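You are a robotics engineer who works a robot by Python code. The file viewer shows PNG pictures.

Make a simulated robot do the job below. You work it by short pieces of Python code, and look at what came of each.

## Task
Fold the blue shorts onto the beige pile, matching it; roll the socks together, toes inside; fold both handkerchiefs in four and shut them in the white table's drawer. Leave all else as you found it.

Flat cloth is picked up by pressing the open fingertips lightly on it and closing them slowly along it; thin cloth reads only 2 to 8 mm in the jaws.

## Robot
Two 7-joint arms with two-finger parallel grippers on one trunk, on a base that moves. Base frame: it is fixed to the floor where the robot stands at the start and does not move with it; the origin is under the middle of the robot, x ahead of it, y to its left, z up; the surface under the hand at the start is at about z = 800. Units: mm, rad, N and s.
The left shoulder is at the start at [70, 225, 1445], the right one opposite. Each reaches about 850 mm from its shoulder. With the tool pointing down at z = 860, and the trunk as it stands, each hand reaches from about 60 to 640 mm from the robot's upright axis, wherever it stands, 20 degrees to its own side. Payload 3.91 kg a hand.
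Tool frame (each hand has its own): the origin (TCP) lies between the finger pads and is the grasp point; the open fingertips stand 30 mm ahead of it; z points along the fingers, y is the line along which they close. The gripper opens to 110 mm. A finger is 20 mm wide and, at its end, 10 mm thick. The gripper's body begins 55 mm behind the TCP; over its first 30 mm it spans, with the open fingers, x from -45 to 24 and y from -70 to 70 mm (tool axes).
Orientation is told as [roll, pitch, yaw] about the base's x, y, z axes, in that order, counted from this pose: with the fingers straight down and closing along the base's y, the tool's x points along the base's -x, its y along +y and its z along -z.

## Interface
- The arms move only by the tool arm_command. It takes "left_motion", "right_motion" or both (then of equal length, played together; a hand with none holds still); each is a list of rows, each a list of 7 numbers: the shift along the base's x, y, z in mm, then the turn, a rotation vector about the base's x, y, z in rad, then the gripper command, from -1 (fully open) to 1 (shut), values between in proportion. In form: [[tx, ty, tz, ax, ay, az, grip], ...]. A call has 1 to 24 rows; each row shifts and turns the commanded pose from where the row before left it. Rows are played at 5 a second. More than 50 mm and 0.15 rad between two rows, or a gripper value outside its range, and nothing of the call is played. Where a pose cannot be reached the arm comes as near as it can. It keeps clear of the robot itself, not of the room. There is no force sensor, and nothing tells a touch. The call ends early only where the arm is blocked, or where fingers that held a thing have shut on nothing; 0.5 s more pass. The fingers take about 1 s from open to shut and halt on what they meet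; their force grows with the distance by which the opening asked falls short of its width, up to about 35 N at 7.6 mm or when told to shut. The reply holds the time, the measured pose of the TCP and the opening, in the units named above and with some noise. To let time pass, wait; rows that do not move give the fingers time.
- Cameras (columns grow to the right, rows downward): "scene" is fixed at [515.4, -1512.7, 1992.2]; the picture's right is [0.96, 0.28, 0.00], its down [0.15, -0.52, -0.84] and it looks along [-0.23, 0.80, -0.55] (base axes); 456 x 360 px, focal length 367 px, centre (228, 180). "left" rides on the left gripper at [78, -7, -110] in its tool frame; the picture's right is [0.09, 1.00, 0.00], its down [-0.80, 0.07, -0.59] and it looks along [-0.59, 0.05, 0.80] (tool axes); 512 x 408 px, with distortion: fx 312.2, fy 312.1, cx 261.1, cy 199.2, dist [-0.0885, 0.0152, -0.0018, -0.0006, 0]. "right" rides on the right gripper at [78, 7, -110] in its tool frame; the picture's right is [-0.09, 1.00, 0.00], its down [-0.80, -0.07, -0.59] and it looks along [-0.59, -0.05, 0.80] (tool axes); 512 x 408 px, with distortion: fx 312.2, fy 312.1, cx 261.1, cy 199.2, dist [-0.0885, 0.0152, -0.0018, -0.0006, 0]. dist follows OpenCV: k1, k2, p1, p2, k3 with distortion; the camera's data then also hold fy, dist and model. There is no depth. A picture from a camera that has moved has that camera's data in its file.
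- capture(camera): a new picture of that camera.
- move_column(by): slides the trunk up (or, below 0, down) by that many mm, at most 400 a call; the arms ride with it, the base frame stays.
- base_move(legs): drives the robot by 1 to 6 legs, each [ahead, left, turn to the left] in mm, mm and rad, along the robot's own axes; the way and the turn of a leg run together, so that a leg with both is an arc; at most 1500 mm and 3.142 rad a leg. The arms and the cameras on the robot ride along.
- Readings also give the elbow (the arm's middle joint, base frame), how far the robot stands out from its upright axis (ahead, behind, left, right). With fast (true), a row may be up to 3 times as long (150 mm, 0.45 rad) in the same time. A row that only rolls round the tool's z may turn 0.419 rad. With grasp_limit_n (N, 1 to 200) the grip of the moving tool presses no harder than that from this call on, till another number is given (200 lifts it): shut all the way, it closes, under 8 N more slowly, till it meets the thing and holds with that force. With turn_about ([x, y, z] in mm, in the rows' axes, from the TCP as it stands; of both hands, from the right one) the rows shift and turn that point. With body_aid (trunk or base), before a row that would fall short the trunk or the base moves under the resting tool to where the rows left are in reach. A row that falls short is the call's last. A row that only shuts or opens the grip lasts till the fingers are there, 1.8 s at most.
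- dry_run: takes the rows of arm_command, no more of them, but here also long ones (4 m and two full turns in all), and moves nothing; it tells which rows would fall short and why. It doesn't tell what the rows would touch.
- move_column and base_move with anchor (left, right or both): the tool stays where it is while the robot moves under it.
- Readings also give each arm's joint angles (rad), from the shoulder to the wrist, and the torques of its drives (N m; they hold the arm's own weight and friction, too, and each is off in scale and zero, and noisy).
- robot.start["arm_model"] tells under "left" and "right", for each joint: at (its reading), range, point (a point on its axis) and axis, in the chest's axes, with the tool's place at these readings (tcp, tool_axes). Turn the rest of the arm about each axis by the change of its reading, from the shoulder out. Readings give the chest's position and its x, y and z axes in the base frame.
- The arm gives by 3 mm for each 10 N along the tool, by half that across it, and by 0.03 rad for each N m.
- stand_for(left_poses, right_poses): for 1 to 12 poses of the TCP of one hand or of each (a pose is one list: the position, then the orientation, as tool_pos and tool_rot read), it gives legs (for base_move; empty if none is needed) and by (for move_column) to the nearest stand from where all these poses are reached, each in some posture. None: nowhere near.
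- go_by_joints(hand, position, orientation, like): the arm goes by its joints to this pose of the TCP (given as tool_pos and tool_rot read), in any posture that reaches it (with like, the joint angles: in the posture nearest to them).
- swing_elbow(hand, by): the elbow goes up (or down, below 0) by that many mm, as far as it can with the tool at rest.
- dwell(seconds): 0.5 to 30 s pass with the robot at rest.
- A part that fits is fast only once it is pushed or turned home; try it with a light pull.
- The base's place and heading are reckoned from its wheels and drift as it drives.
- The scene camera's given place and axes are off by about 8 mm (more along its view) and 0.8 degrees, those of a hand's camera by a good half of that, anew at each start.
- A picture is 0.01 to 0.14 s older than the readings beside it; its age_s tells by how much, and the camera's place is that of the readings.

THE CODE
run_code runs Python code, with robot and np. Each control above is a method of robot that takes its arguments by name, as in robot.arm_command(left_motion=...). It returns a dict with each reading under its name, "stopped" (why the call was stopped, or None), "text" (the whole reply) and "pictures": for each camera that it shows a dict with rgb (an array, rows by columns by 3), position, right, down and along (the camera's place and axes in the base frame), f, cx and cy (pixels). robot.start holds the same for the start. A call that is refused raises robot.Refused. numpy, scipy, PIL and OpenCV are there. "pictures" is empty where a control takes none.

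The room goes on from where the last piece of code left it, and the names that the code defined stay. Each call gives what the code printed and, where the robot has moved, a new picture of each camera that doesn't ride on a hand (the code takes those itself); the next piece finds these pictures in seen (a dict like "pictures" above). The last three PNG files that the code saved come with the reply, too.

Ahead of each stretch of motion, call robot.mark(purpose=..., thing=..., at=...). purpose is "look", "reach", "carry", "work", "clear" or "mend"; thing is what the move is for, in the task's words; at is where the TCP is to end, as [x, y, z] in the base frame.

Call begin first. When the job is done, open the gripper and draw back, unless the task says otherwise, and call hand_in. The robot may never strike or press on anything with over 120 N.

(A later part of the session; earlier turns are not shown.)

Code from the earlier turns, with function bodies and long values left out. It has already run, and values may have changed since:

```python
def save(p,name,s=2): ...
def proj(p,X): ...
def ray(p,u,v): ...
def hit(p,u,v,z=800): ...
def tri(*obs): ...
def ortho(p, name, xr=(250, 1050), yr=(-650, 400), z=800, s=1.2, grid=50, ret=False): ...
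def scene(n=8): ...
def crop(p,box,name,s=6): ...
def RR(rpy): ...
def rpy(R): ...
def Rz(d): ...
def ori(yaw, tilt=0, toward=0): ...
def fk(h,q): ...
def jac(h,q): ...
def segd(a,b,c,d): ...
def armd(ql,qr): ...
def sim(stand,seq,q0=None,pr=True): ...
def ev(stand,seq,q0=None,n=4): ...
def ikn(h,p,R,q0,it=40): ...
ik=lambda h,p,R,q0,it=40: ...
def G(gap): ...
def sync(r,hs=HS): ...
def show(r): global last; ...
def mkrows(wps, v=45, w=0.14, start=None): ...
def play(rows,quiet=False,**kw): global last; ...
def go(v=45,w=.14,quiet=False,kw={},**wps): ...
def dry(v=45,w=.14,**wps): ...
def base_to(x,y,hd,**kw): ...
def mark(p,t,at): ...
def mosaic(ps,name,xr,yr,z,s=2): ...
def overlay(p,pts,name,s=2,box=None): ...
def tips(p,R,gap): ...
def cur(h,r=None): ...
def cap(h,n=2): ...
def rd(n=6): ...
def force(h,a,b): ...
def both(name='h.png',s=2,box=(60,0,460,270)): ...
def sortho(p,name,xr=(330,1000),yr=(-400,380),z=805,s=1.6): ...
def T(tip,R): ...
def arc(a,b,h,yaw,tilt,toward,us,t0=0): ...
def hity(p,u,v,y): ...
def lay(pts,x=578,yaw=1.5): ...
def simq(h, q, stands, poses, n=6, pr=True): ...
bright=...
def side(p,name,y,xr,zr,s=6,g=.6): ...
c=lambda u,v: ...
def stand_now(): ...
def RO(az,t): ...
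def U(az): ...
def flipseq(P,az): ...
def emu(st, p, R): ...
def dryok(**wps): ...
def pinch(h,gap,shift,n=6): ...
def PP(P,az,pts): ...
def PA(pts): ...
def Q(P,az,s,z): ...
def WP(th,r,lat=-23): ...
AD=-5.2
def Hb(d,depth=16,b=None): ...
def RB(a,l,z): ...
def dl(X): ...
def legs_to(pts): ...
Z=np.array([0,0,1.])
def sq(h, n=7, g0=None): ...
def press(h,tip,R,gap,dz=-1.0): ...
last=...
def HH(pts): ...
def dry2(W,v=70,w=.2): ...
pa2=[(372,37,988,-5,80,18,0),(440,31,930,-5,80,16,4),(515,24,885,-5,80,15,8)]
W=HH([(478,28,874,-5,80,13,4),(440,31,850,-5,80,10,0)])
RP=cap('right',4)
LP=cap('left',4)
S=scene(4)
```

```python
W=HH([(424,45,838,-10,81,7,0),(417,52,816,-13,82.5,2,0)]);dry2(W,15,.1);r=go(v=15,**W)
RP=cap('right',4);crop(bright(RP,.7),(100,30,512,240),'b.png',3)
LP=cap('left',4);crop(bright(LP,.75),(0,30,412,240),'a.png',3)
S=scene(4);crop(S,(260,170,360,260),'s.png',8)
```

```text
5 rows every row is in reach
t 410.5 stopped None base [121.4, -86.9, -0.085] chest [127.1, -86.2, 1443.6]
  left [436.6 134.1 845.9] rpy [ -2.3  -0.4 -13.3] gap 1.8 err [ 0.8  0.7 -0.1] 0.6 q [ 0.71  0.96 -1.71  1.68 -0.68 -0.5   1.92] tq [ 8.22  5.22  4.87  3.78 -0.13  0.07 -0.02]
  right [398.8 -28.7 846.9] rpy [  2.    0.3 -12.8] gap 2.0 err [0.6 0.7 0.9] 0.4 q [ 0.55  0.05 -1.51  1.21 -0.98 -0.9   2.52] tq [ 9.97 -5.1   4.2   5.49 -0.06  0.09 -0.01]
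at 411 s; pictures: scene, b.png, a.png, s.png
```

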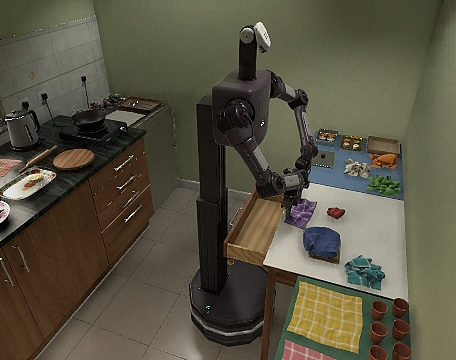

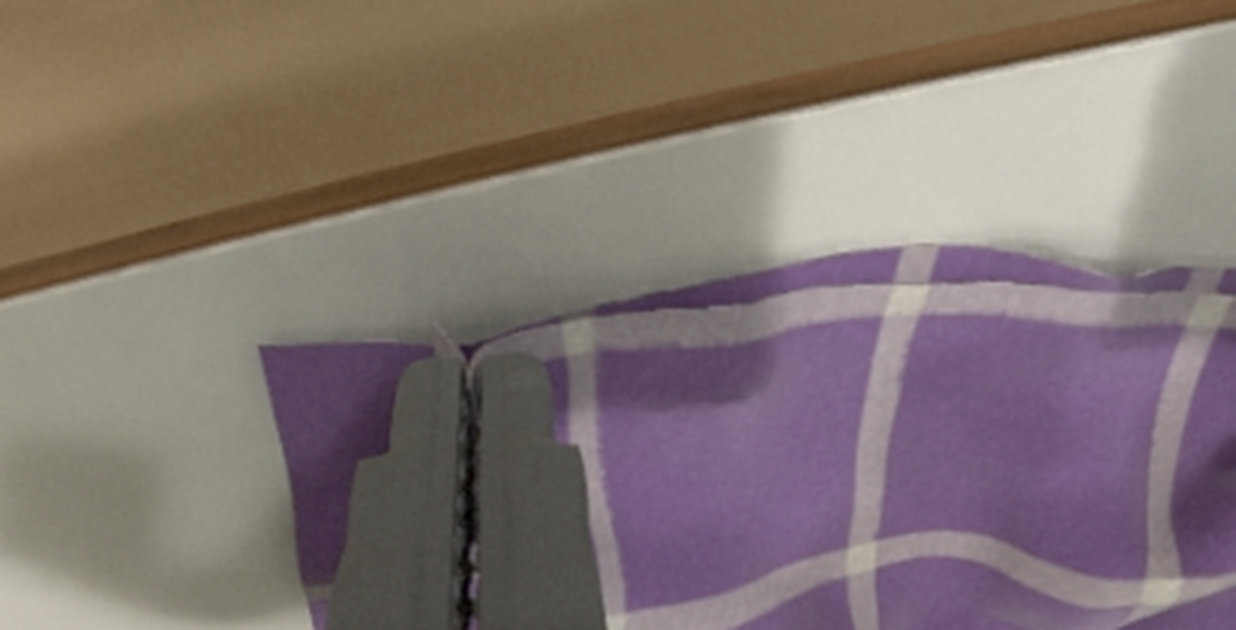

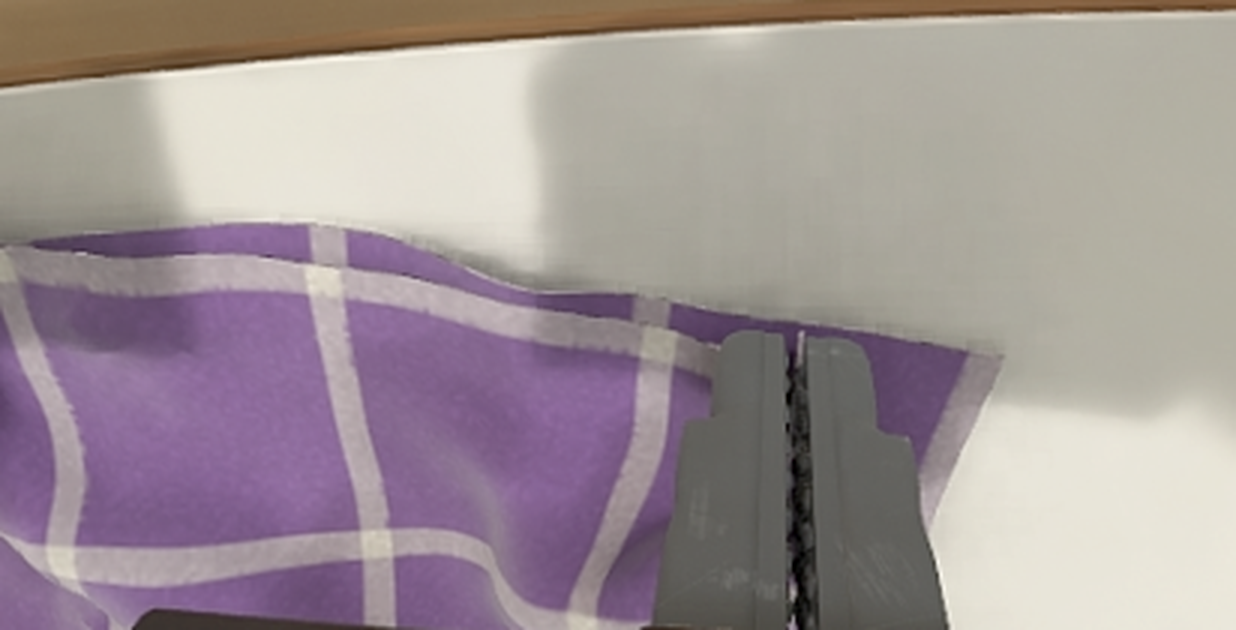

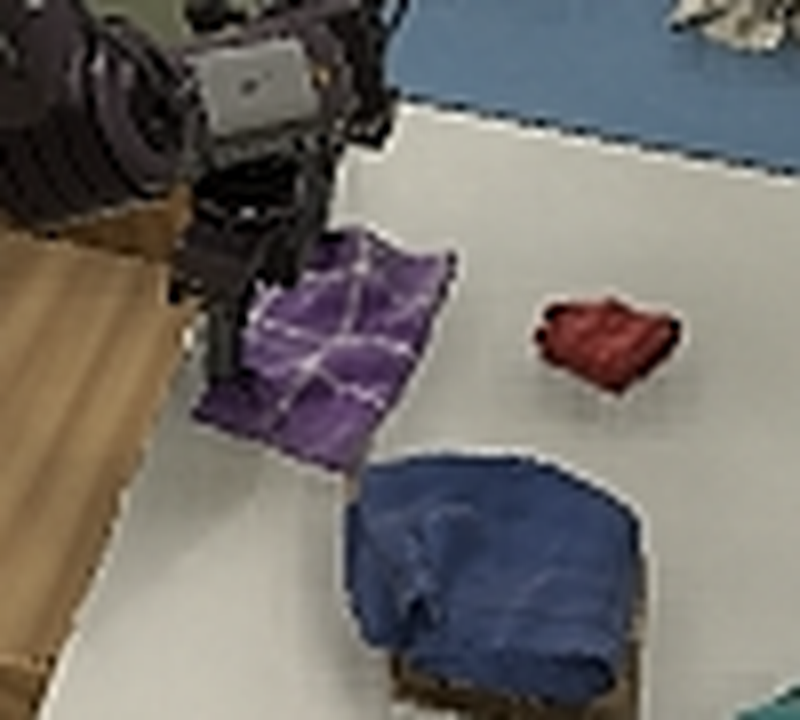

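```python
Rl=ori(-16);Rr=ori(-12);tl=np.array([436.2,133,802.3]);tr=np.array([402.3,-30.3,802.0])
ul=U(74);ur=-U(78)
r0=last
r=go(left=[(T(tl,Rl),Rl,1,3)],right=[(T(tr,Rr),Rr,1,3)]);print(force('left',r0,r),force('right',r0,r))
mark('clear','handkerchiefs',T(tr+ur*20+Z*80,Rr))
wl=[(T(tl+ul*5,Rl),Rl,G(13),2),(T(tl+ul*19,Rl),Rl,G(40),5),(T(tl+ul*20,Rl),Rl,G(40),1),(T(tl+ul*22+Z*25,Rl),Rl,G(40))]
wr=[(T(tr+ur*5,Rr),Rr,G(13),2),(T(tr+ur*19,Rr),Rr,G(40),5),(T(tr+ur*20,Rr),Rr,G(40),1),(T(tr+ur*22+Z*25,Rr),Rr,G(40))]
r=go(left=wl,right=wr)
RP=cap('right',4);crop(bright(RP,.7),(100,30,512,240),'b.png',3)
LP=cap('left',4);crop(bright(LP,.75),(0,30,412,240),'a.png',3)
```

```text
t 411.6 stopped None base [121.4, -86.9, -0.085] chest [127.2, -86.0, 1443.7]
  left [437.4 133.8 831.9] rpy [ -0.1  -0.1 -16.2] gap 1.8 err [ 1.2  0.8 -0.4] 0.3 q [ 0.7   0.91 -1.72  1.62 -0.68 -0.53  1.87] tq [ 7.87  3.92  3.87  3.57  0.    0.14 -0.09]
  right [403.  -29.3 832.3] rpy [  0.3   0.1 -11.7] gap 2.0 err [0.7 1.  0.3] 0.4 q [ 0.55  0.01 -1.52  1.12 -0.96 -0.88  2.48] tq [ 9.63 -5.13  3.78  5.2   0.05  0.07 -0.03]
[ 0.5  -1.61 -5.09] [ 0.02  0.8  -2.12]
t 413.8 stopped None base [121.4, -86.9, -0.085] chest [126.6, -86.2, 1443.6]
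  left [443.7 155.9 857.1] rpy [ -0.1  -0.2 -16.2] gap 40.0 err [ 1.4  1.8 -0.2] 0.3 q [ 0.76  1.   -1.73  1.7  -0.71 -0.5   1.87] tq [ 7.74  4.68  4.96  3.1  -0.07  0.07 -0.03]
  right [398.2 -50.9 857.8] rpy [  0.1   0.2 -11.7] gap 39.8 err [0.5 0.9 0.8] 0.4 q [ 0.55  0.1  -1.48  1.28 -1.08 -0.93  2.57] tq [10.05 -5.28  3.88  5.44  0.07  0.13 -0.06]
at 414 s; pictures: scene, b.png, a.png
```

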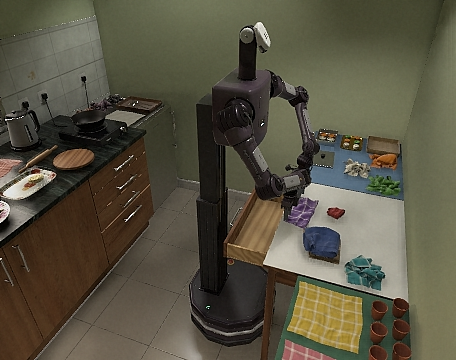

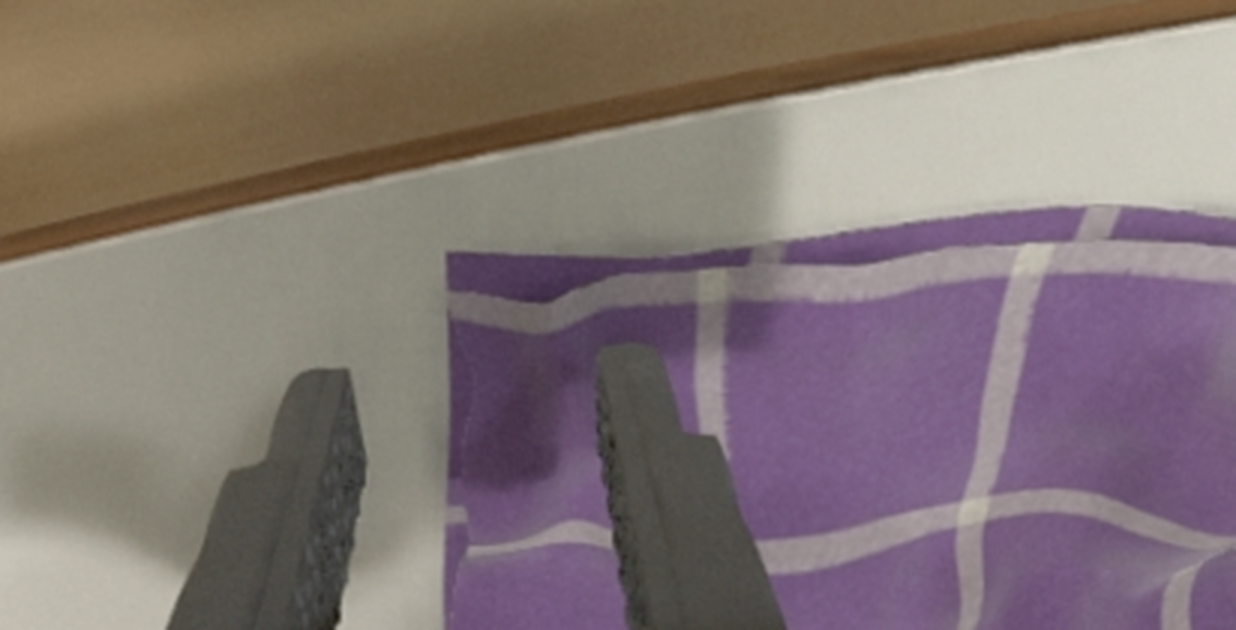

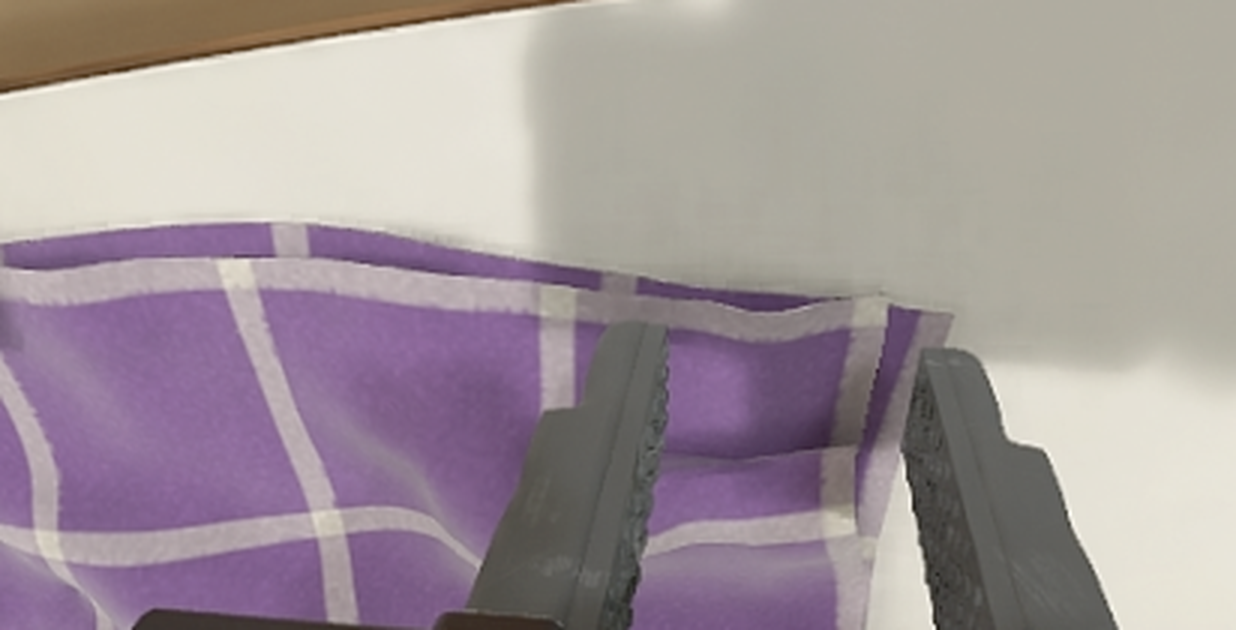

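```python
Rl=ori(-14)
wl=[(T([440,130,890],Rl),Rl,G(50)),(T([452,50,950],Rl),Rl,G(60))]
wr=[(T([400,-90,910],ori(-10)),ori(-10),G(40)),(T([520,-270,1010],ori(0,10,180)),ori(0,10,180),G(36))]
dry2(dict(left=wl,right=wr),45,.14)
mark('reach','handkerchiefs',[470,40,831]);r=go(left=wl,right=wr)
LP=cap('left',5);crop(bright(LP,.75),(0,0,512,260),'a.png',2);ortho(bright(LP,.7),'o.png',(350,600),(-130,210),805,3.5)
S=scene(4);crop(S,(260,170,360,260),'s.png',8)
```

```text
9 rows every row is in reach
t 416.1 stopped None base [121.4, -86.9, -0.085] chest [127.9, -87.8, 1443.5]
  left [453.3  51.4 979.7] rpy [ -0.2   0.  -14.4] gap 60.1 err [ 1.3  1.4 -0.3] 0.4 q [ 0.92  0.85 -1.57  2.   -1.26 -0.58  2.45] tq [ 9.47  2.7   6.05  3.68  0.11  0.01 -0.05]
  right [ 515.3 -269.  1040.7] rpy [ 0.2 -9.7  0.2] gap 37.0 err [0.5 1.  1.2] 0.4 q [ 1.13  0.79 -1.55  1.96 -1.3  -0.54  2.57] tq [14.33  1.34  7.08  2.26  0.01 -0.24  0.06]
at 416 s; pictures: scene, a.png, o.png, s.png
```

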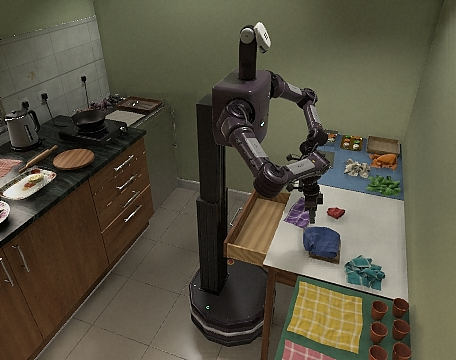

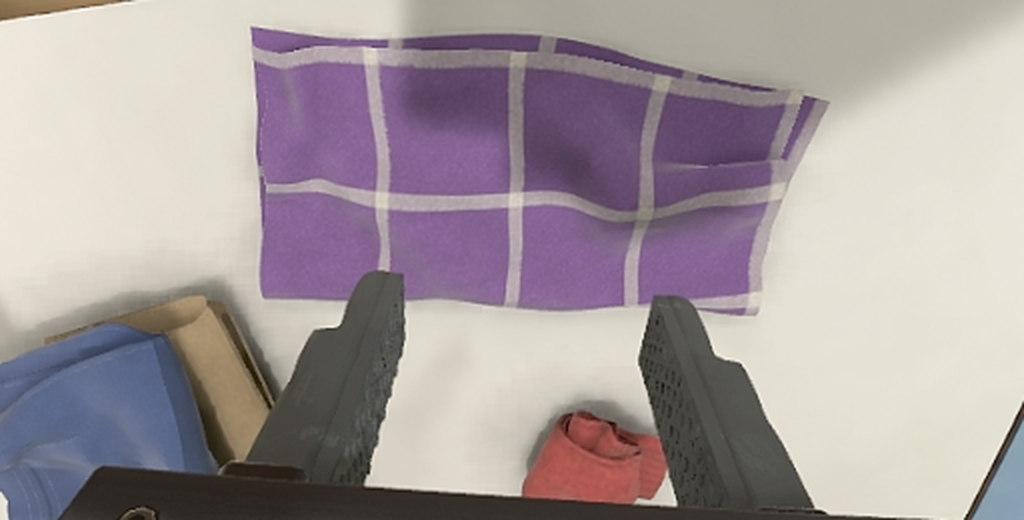

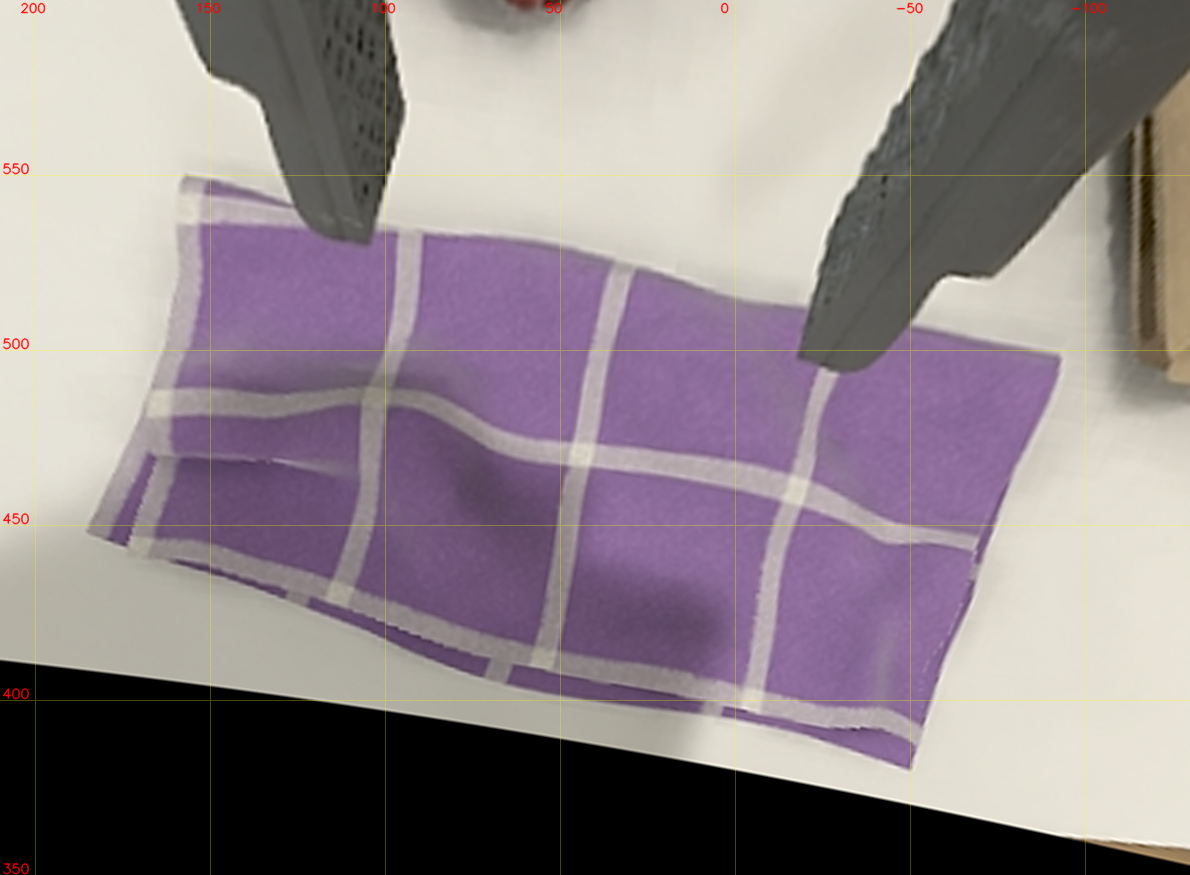

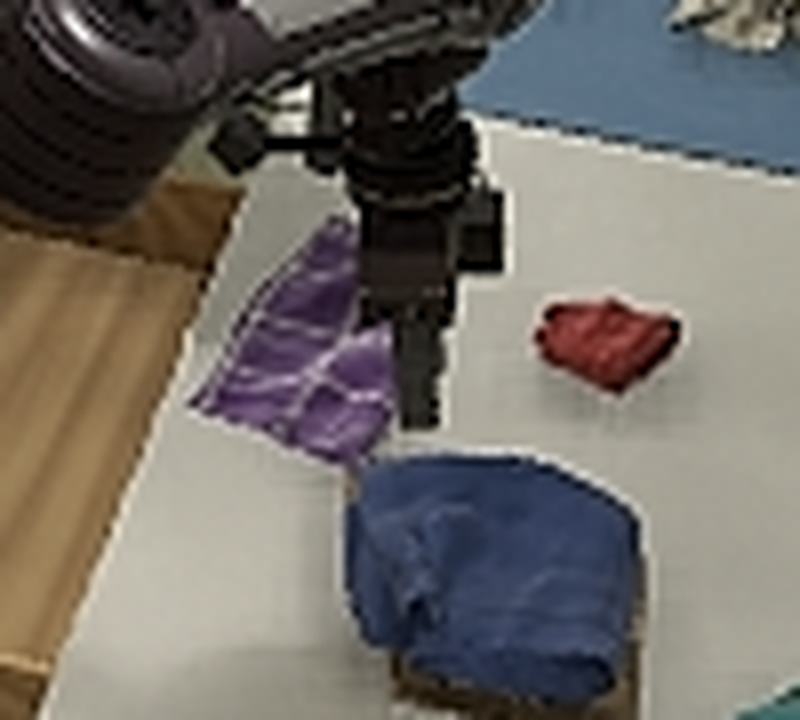

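```python
Rl=ori(-15.5);pc=np.array([468,47.5,801.])
r0=go(left=[(T(pc+Z*30,Rl),Rl,G(64)),(T(pc+Z*12,Rl),Rl,G(64))])
r1=press('left',pc,Rl,64,-1.3)
mark('work','handkerchiefs',T(pc+Z*150,Rl))
r1=go(left=[(None,None,G(16),9),(None,None,1,3),(None,None,1,3)]);print(force('left',r0,r1))
LP=cap('left',4);crop(bright(LP,.75),(0,0,512,260),'a.png',2.5)
S=scene(4);crop(S,(260,170,360,260),'s.png',8)
```

```text
t 417.5 stopped None base [121.4, -86.9, -0.085] chest [127.8, -88.4, 1443.6]
  left [468.5  48.8 842.1] rpy [ -0.2  -0.2 -15.9] gap 64.0 err [ 0.5  1.3 -0.9] 0.5 q [ 0.78  0.68 -1.71  1.53 -0.84 -0.56  2.06] tq [10.77  2.36  5.34  4.12  0.05 -0.07  0.01]
  right [ 515.1 -269.7 1040.2] rpy [ 0.2 -9.7  0.1] gap 37.0 err [0.3 0.3 0.7] 0.4 q [ 1.13  0.79 -1.55  1.96 -1.3  -0.54  2.57] tq [13.81  1.59  7.14  2.26  0.15 -0.1  -0.05]
t 418.4 stopped None base [121.4, -86.9, -0.085] chest [127.1, -88.7, 1443.8]
  left [468.1  47.2 831.5] rpy [  0.   -0.2 -15.9] gap 64.2 err [0.6 1.  0.9] 0.4 q [ 0.76  0.65 -1.71  1.49 -0.82 -0.56  2.04] tq [8.73 1.14 4.76 2.97 0.25 0.12 0.03]
  right [ 514.8 -269.9 1040.3] rpy [ 0.2 -9.7  0.1] gap 37.0 err [0.  0.1 0.8] 0.4 q [ 1.13  0.79 -1.55  1.96 -1.3  -0.54  2.57] tq [13.66  1.19  7.25  2.27  0.21 -0.06 -0.04]
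[  1.41  -2.61 -10.37]
t 428.8 stopped None base [121.4, -86.9, -0.085] chest [127.5, -89.0, 1443.7]
  left [468.6  45.6 831.9] rpy [ -0.3  -0.3 -15.8] gap 8.8 err [ 1.1 -0.6  1.3] 0.5 q [ 0.76  0.65 -1.71  1.49 -0.81 -0.56  2.04] tq [ 8.79  2.78  3.94  2.62 -0.28 -0.16  0.01]
  right [ 515.1 -270.1 1040.2] rpy [ 0.2 -9.7  0.1] gap 37.0 err [ 0.3 -0.1  0.7] 0.4 q [ 1.13  0.79 -1.55  1.96 -1.3  -0.54  2.57] tq [14.14  1.61  7.25  2.56  0.13 -0.14  0.01]
[ 0.03  0.31 -7.54]
Traceback (most recent call last):
  File "code142", line 6, in <module>
    LP=cap('left',4);crop(bright(LP,.75),(0,0,512,260),'a.png',2.5)
                     ~~~~^^^^^^^^^^^^^^^^^^^^^^^^^^^^^^^^^^^^^^^^^^
  File "code3", line 3, in crop
    im=Image.fromarray(p['rgb']).crop(box);im.resize((im.width*s,im.height*s),Image.LANCZOS).save(name)
                                           ~~~~~~~~~^^^^^^^^^^^^^^^^^^^^^^^^^^^^^^^^^^^^^^^^
TypeError: 'float' object cannot be interpreted as an integer
at 429 s; pictures: scene
```

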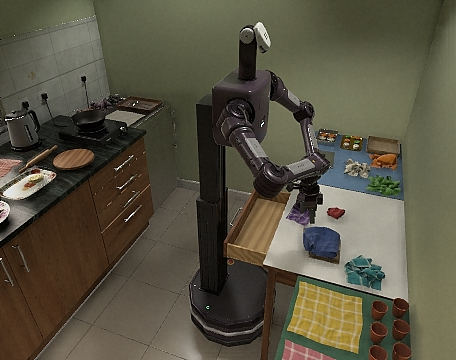

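```python
LP=cap('left',4);crop(bright(LP,.75),(40,0,500,260),'a.png',3)
S=scene(4);crop(S,(260,170,360,260),'s.png',8)
```

```text
at 429 s; pictures: a.png, s.png
```

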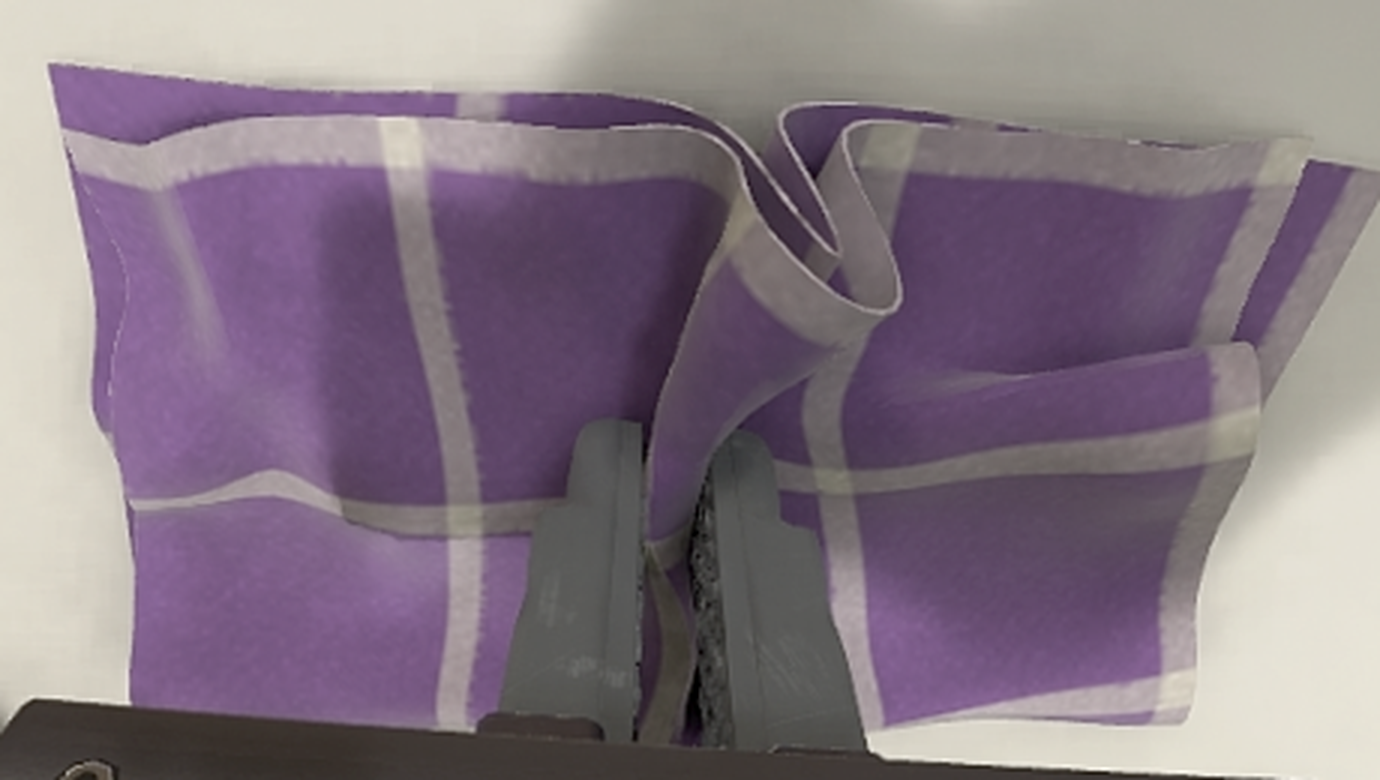

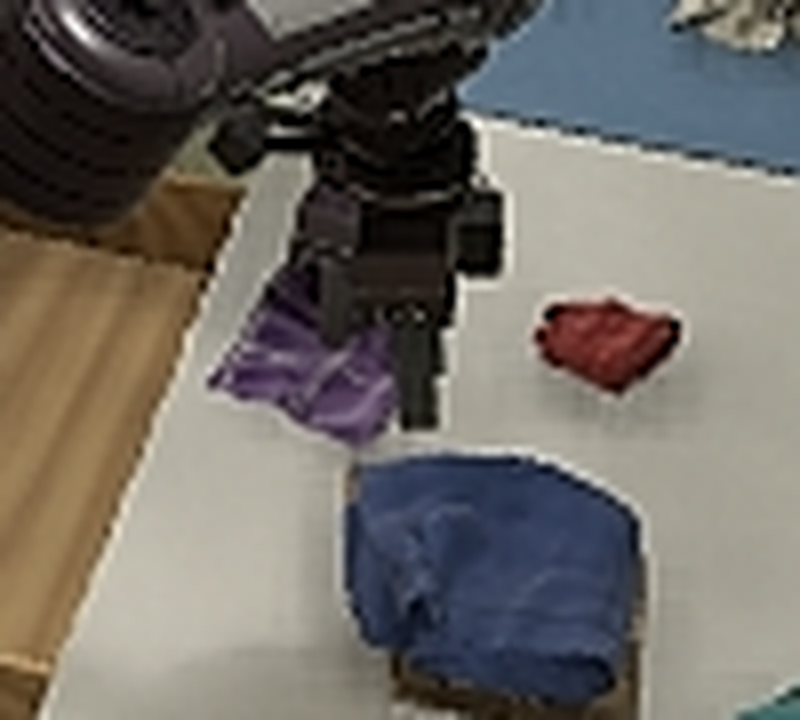

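```python
def DP(a,l,z): return U(AD)*a+U(AD+90)*l+[0,0,z]
def RDr(t,s=1): return ori(AD,t,AD+90*s)
wl=[(T(pc+Z*30,Rl),Rl,1),(T(pc+[-10,0,135],ori(-12)),ori(-12),1)]
wl2=[(T(DP(268,40,925),RDr(10)),RDr(10),1)]
wl3=[(T(DP(264,5,815),RDr(40)),RDr(40),1),(T(DP(264,25,780),RDr(48)),RDr(48),1),(T(DP(264,85,735),RDr(45)),RDr(45),1),(T(DP(264,135,702),RDr(30)),RDr(30),1)]
dry2(dict(left=wl+wl2+wl3),60,.2)
mark('carry','handkerchiefs',wl3[-1][0]);r=go(left=wl,v=25)
LP=cap('left',4);crop(bright(LP,.75),(40,0,500,260),'a.png',3)
S=scene(4);crop(S,(260,170,360,260),'s.png',8)
```

```text
15 rows every row is in reach
t 430.7 stopped None base [121.4, -86.9, -0.085] chest [127.7, -88.4, 1443.9]
  left [459.5  48.  966. ] rpy [  0.   -0.1 -12.4] gap 8.6 err [1.5 0.5 0. ] 0.4 q [ 0.9   0.83 -1.56  1.94 -1.23 -0.59  2.44] tq [10.28  1.78  6.15  3.67 -0.08  0.06 -0.03]
  right [ 515.1 -269.7 1040.2] rpy [ 0.2 -9.7  0.1] gap 37.0 err [0.3 0.3 0.7] 0.4 q [ 1.13  0.79 -1.55  1.96 -1.3  -0.54  2.57] tq [14.35  1.43  7.06  2.73  0.13 -0.14 -0.01]
at 432 s; pictures: scene, a.png, s.png
```

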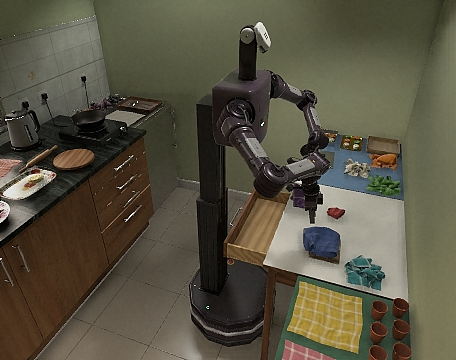

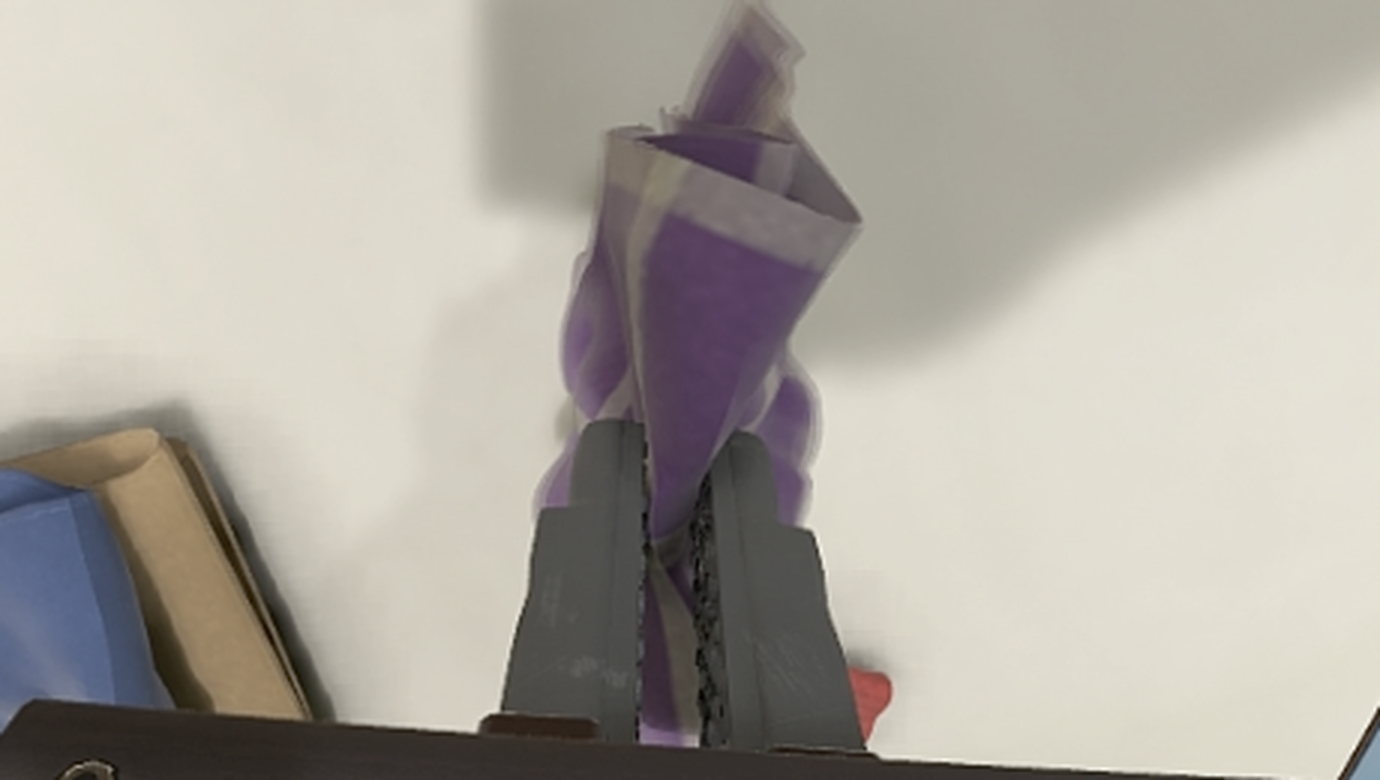

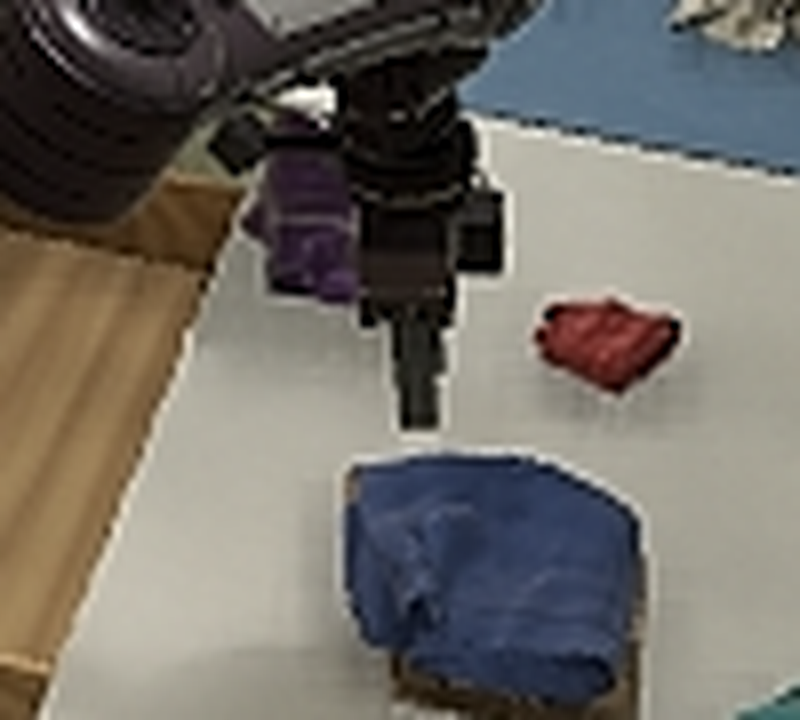

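```python
wl2=[(T(DP(275,20,925),RDr(8)),RDr(8),1)]
r=go(left=wl2,v=40)
D1=cap('left',2);crop(bright(D1,.75),(0,0,512,260),'a.png',2)
r=go(left=[(T(DP(264,5,805),RDr(25)),RDr(25),1)],v=30)
D2=cap('left',2);crop(bright(D2,.75),(0,0,512,260),'b.png',2)
S=scene(4);crop(S,(215,170,315,270),'s.png',7)
```

```text
t 434.2 stopped None base [121.4, -86.9, -0.085] chest [126.7, -88.5, 1443.5]
  left [276.9  -0.2 954. ] rpy [-8.2 -0.2 -5.3] gap 8.6 err [ 0.8  0.6 -0.7] 0.3 q [ 0.62  0.87 -1.78  2.22 -0.8  -0.96  2.48] tq [ 5.24  2.69  2.63  6.35  0.29  0.15 -0.02]
  right [ 514.8 -269.6 1040.3] rpy [ 0.2 -9.7  0.2] gap 37.0 err [0.  0.4 0.8] 0.4 q [ 1.13  0.79 -1.55  1.96 -1.3  -0.54  2.57] tq [14.13  1.95  7.18  2.31  0.18 -0.1  -0.06]
STOPPED time_s: 435.8
left_tool_pos: [266.1, -5.3, 831.4]
left_tool_rot: [-0.436, -0.007, -0.094]
left_finger_gap: 0.0
left_joint angles: [0.517, 0.829, -2.011, 1.787, -0.035, -0.442, 1.915]
left_joint torques: [3.99, 3.2, 1.48, 6.24, 0.26, 0.25, 0.02]
left_elbow: [327.9, 330.0, 1252.0]
right_tool_pos: [515.2, -269.7, 1040.1]
right_tool_rot: [0.003, -0.169, 0.002]
right_finger_gap: 37.0
right_joint angles: [1.129, 0.792, -1.552, 1.958, -1.302, -0.541, 2.566]
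right_joint torques: [13.85, 1.36, 7.07, 2.41, 0.11, -0.14, 0.01]
right_elbow: [359.0, -534.0, 1349.0]
left joints allow a turn about the tool's z of: [5.236, -2.618]
trunk travel left (down, up): [-939.0, 1.0]
robot x, y, heading: [121.4, -86.9, -0.085]
stands out: [460.0, 260.0, 510.0, 490.0]
chest position: [126.7, -88.3, 1444.0]
chest axes: [[0.9964, -0.0842, -0.0028], [0.0842, 0.9965, -0.0001], [0.0028, -0.0001, 1.0]]
stopped in row 5 (left hand): the held thing left the tool; the commanded pose is now the measured one
t 435.8 stopped stopped in row 5 (left hand): the held thing left the tool; the commanded pose is now the measured one base [121.4, -86.9, -0.085] chest [126.7, -88.3, 1444.0]
  left [266.1  -5.3 831.4] rpy [-25.   -0.4  -5.4] gap 0.0 err [ 1.6  1.  -0.8] 0.4 q [ 0.52  0.83 -2.01  1.79 -0.04 -0.44  1.92] tq [3.99 3.2  1.48 6.24 0.26 0.25 0.02]
  right [ 515.2 -269.7 1040.1] rpy [ 0.2 -9.7  0.1] gap 37.0 err [0.4 0.3 0.6] 0.4 q [ 1.13  0.79 -1.55  1.96 -1.3  -0.54  2.57] tq [13.85  1.36  7.07  2.41  0.11 -0.14  0.01]
at 436 s; pictures: scene, a.png, b.png, s.png
```

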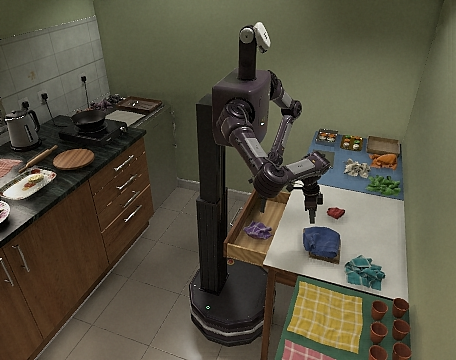

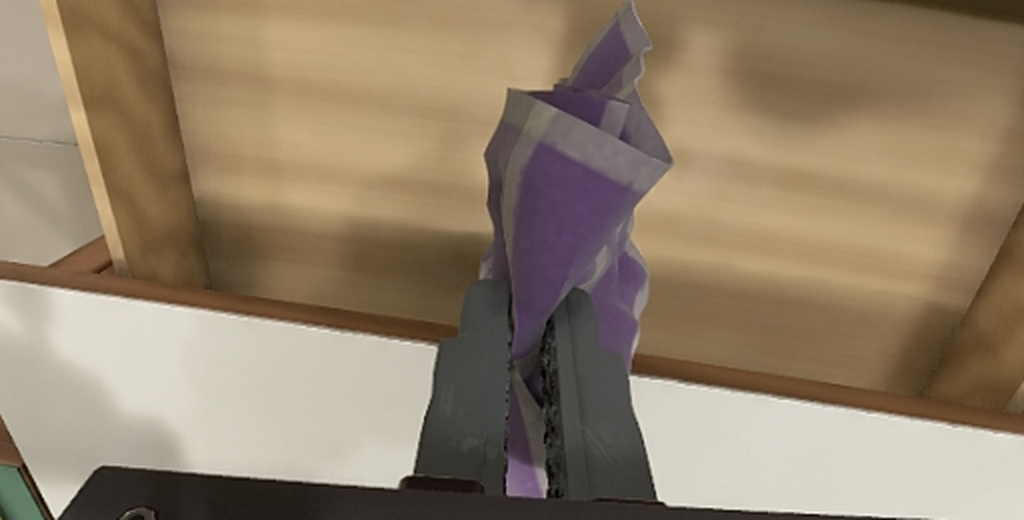

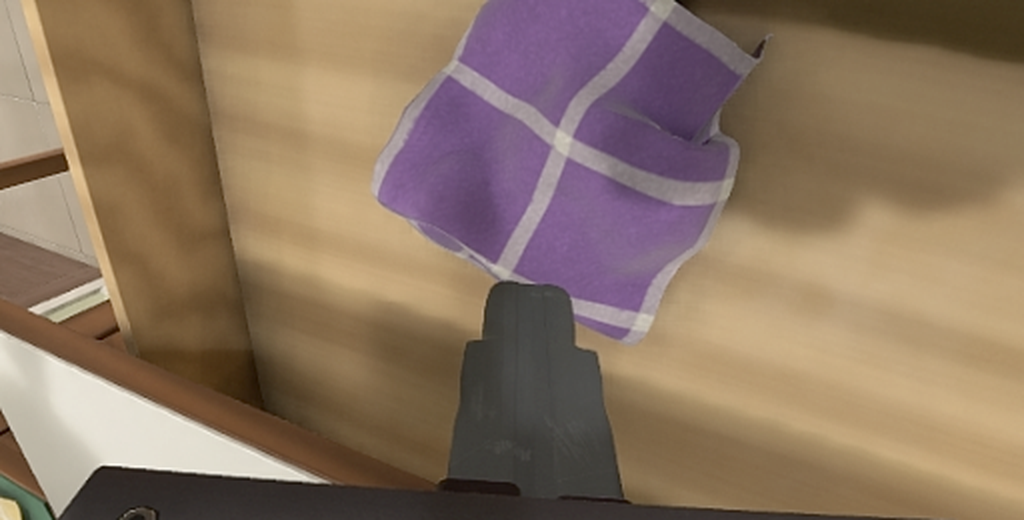

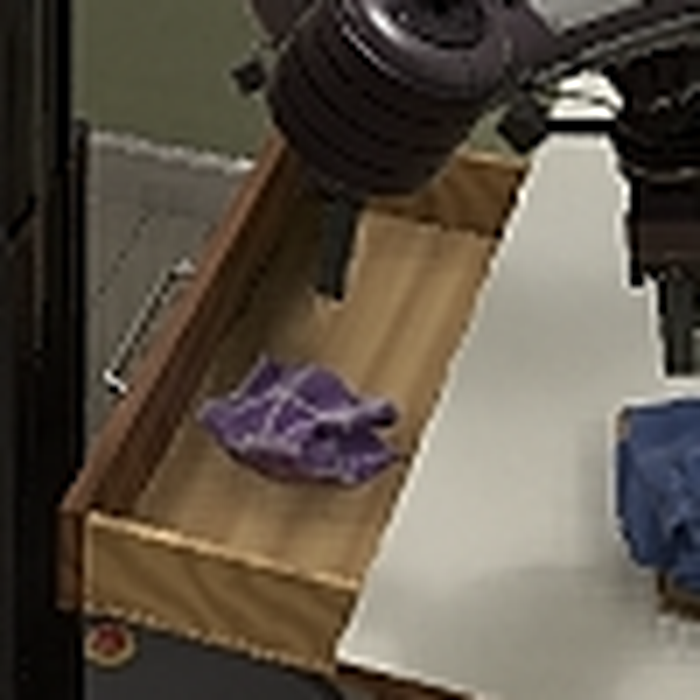

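```python
Rl=ori(AD,-6,AD+180)
wl=[(T(DP(262,-45,815),Rl),Rl,G(80))]
dry2(dict(left=wl),45,.14)
mark('mend','handkerchiefs',wl[0][0]);r=go(left=wl)
D3=cap('left',6);crop(bright(D3,.75),(60,0,460,260),'a.png',3)
ortho(bright(D3,.7),'o.png',(140,390),(-200,60),697,4)
S=scene(6);crop(S,(230,205,290,255),'s.png',14)
```

```text
4 rows every row is in reach
t 437.7 stopped None base [121.4, -86.9, -0.085] chest [126.9, -89.7, 1444.2]
  left [259.9 -69.6 844.9] rpy [ 0.3  6.  -5.3] gap 79.9 err [-0.1 -0.8  0.1] 0.3 q [ 0.44  0.41 -1.68  1.64 -0.96 -0.96  2.54] tq [ 5.21 -1.24  3.03  6.38 -0.07  0.07 -0.02]
  right [ 515.1 -270.6 1039.9] rpy [ 0.2 -9.7  0.1] gap 37.0 err [ 0.3 -0.6  0.4] 0.4 q [ 1.13  0.79 -1.55  1.96 -1.3  -0.54  2.57] tq [14.17  1.74  7.28  2.47  0.15 -0.14 -0.01]
at 438 s; pictures: scene, a.png, o.png, s.png
```

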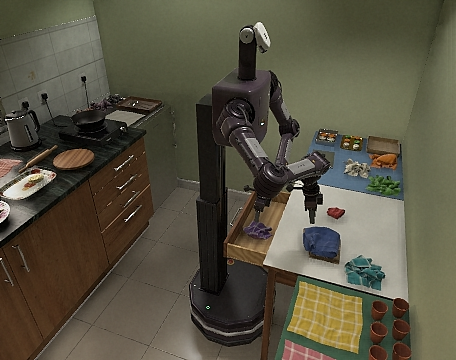

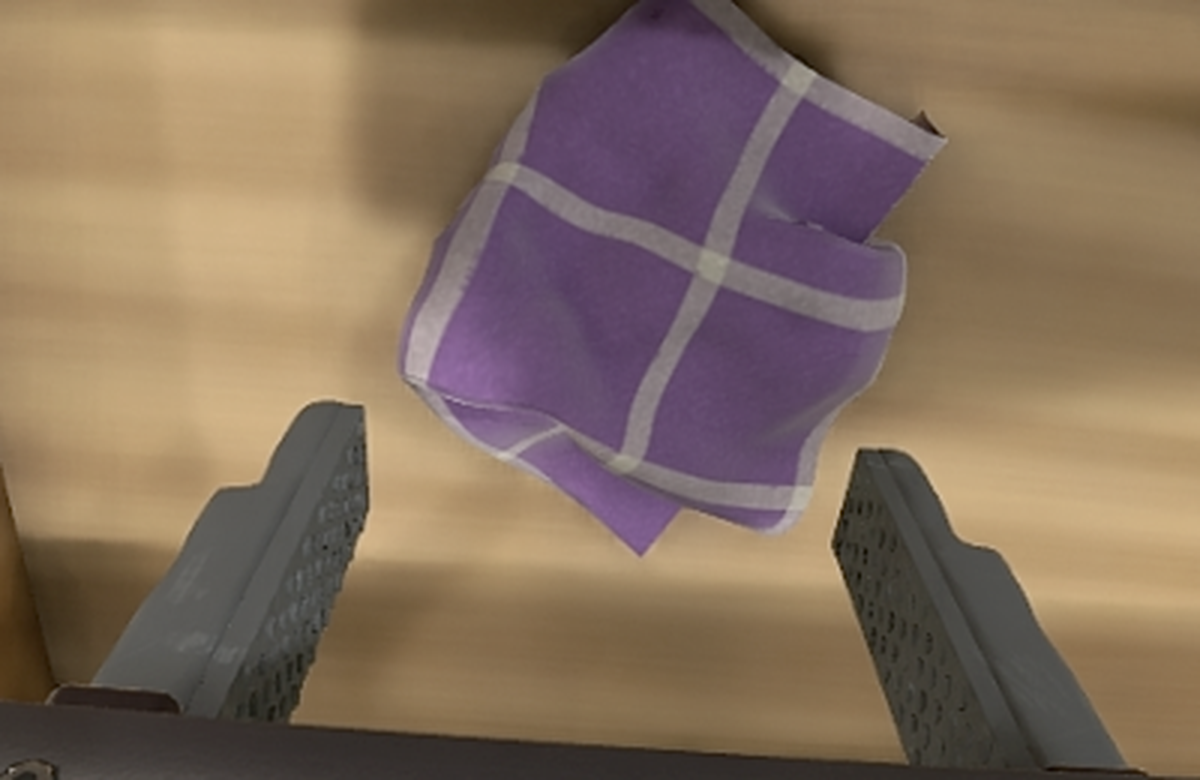

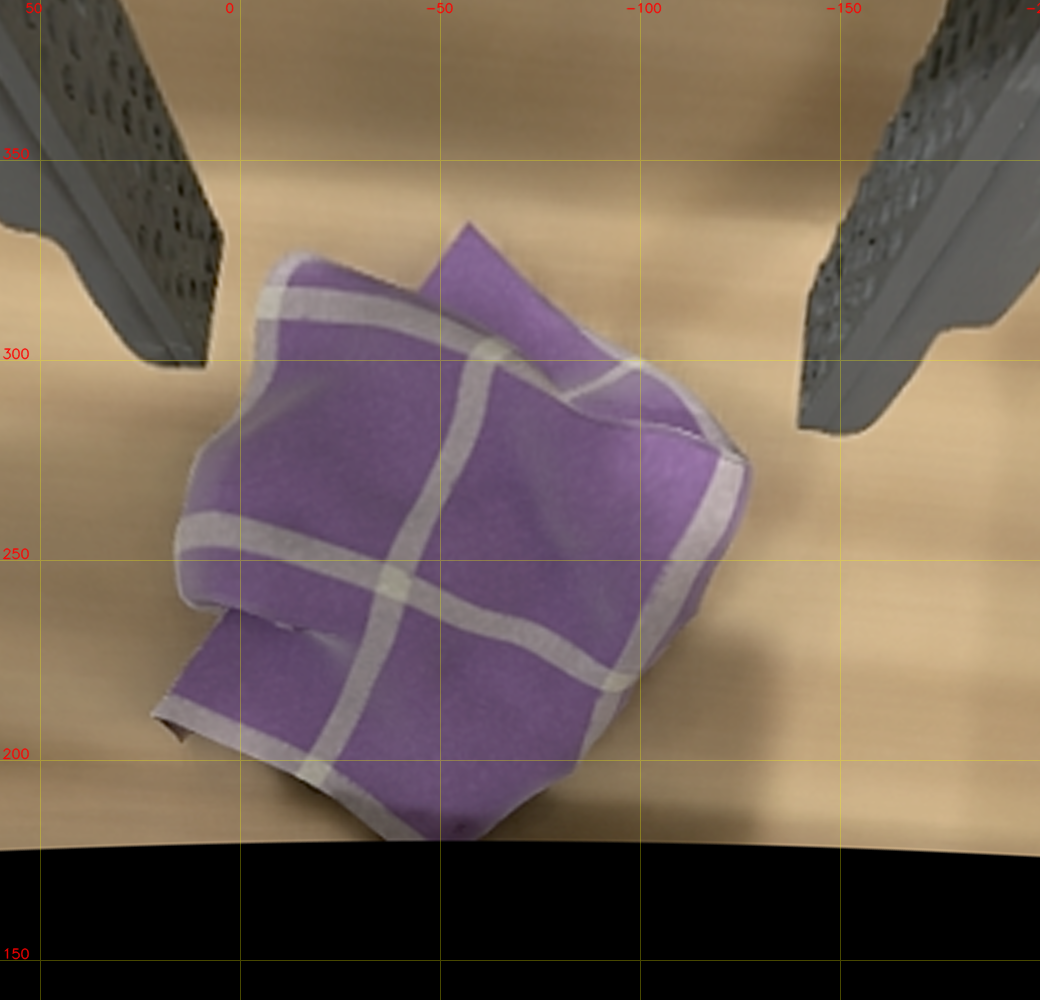

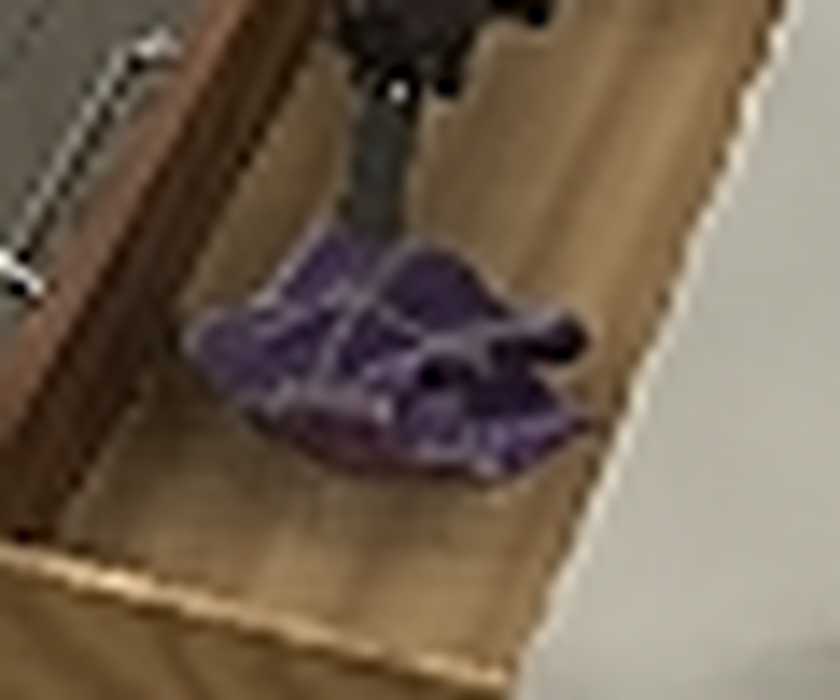

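```python
def c3(u,v): return (60+u/3,v/3)
for nm,a,b in [('cross',(563,143),(712,266)),('crease mid',(453,68),(505,172)),('crease far',(380,195),(412,376)),('far stripe',(503,272),(624,463)),('far left',(632,343),(780,531)),('left stripe',(728,183),(897,312)),('pleat',(736,143),(900,250)),('near stripe',(660,7),(798,78)),('near left',(757,62),(946,141)),('low stripe',(465,252),(508,457))]:
    X,e=tri((D2,a[0]/2,a[1]/2),(D3,*c3(*b)));print(nm,X,e)
for z in (680,686,692,698):
    print(z,[dl(hit(p,u,v,z)) for p,u,v in [(D1,165/2,30/2),(D1,208/2,280/2),(D2,195/2,20/2),(D2,261/2,400/2),(D3,60+2/3,470/3),(D3,60+52/3,680/3)]],[dl(hit(D1,u/2,v/2,z)) for u,v in [(1020,207),(925,395)]])
```

```text
cross [239.76 -41.25 722.17] [array([-0.,  0.]), array([ 0., -0.])]
crease mid [219.11 -92.84 707.16] [array([-0. , -0.3]), array([0. , 0.3])]
crease far [ 265.08 -117.4   728.94] [array([ 0. , -0.1]), array([0. , 0.1])]
far stripe [290.24 -63.18 726.97] [array([-0. ,  0.2]), array([-0. , -0.2])]
far left [322.76 -13.9  703.73] [array([-0. ,  0.2]), array([-0. , -0.2])]
left stripe [254.24  14.03 700.41] [array([-0.5,  3. ]), array([ 0.1, -2.5])]
pleat [239.62  14.03 696.33] [array([-0.1,  0.8]), array([ 0. , -0.7])]
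near stripe [197.67 -17.92 695.79] [array([-0. , -0.2]), array([0. , 0.1])]
near left [211.29  17.97 709.85] [array([ 0. , -0.4]), array([-0. ,  0.3])]
low stripe [298.63 -97.17 698.01] [array([-0.1,  1.3]), array([-0.1, -1.3])]
680 [array([ 249.8, -236.2]), array([ 417.9, -241.8]), array([ 226. , -240.4]), array([ 469.7, -244.4]), array([ 331.3, -238.9]), array([ 416.9, -240.2])] [array([288.1, 283.6]), array([425.3, 287.2])]
686 [array([ 249., -232.]), array([ 414.4, -237.5]), array([ 225.1, -233.3]), array([ 463. , -237.2]), array([ 328.5, -234.9]), array([ 412.3, -236.2])] [array([286.7, 279.7]), array([421.7, 283.3])]
692 [array([ 248.2, -227.7]), array([ 411. , -233.2]), array([ 224.2, -226.3]), array([ 456.4, -230.1]), array([ 325.7, -231. ]), array([ 407.7, -232.3])] [array([285.3, 275.8]), array([418.2, 279.3])]
698 [array([ 247.4, -223.5]), array([ 407.5, -228.9]), array([ 223.3, -219.2]), array([ 449.7, -223. ]), array([ 322.9, -227.1]), array([ 403.1, -228.3])] [array([283.9, 271.9]), array([414.6, 275.3])]
at 438 s; pictures: none, as the robot has not moved
```

```python
Rl=ori(-110);pe=np.array([280,-2,687.])
wl=[(T([270,-25,800],ori(-60)),ori(-60),G(50)),(T(pe+Z*62,Rl),Rl,G(34))]
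dry2(dict(left=wl+[(T(pe,Rl),Rl,None)]),45,.14)
mark('mend','handkerchiefs',T(pe,Rl));r=go(left=wl)
D4=cap('left',6);crop(bright(D4,.75),(60,0,460,260),'a.png',3)
ortho(bright(D4,.7),'o.png',(170,370),(-130,60),700,5)
```

```text
16 rows every row is in reach
t 441.5 stopped None base [121.4, -86.9, -0.085] chest [127.1, -89.0, 1444.7]
  left [279.4  -1.6 779.2] rpy [   0.1    0.2 -110.1] gap 33.4 err [-0.6  0.4  0.2] 0.2 q [ 0.72  0.39 -2.24  1.54 -0.48 -0.75  0.73] tq [ 6.56 -0.37  2.96  4.96 -0.04  0.    0.02]
  right [ 515.1 -270.1 1040. ] rpy [ 0.2 -9.7  0.1] gap 37.0 err [ 0.3 -0.1  0.5] 0.4 q [ 1.13  0.79 -1.55  1.96 -1.3  -0.54  2.57] tq [14.32  1.62  7.34  2.65  0.13 -0.14  0.01]
at 442 s; pictures: scene, a.png, o.png
```

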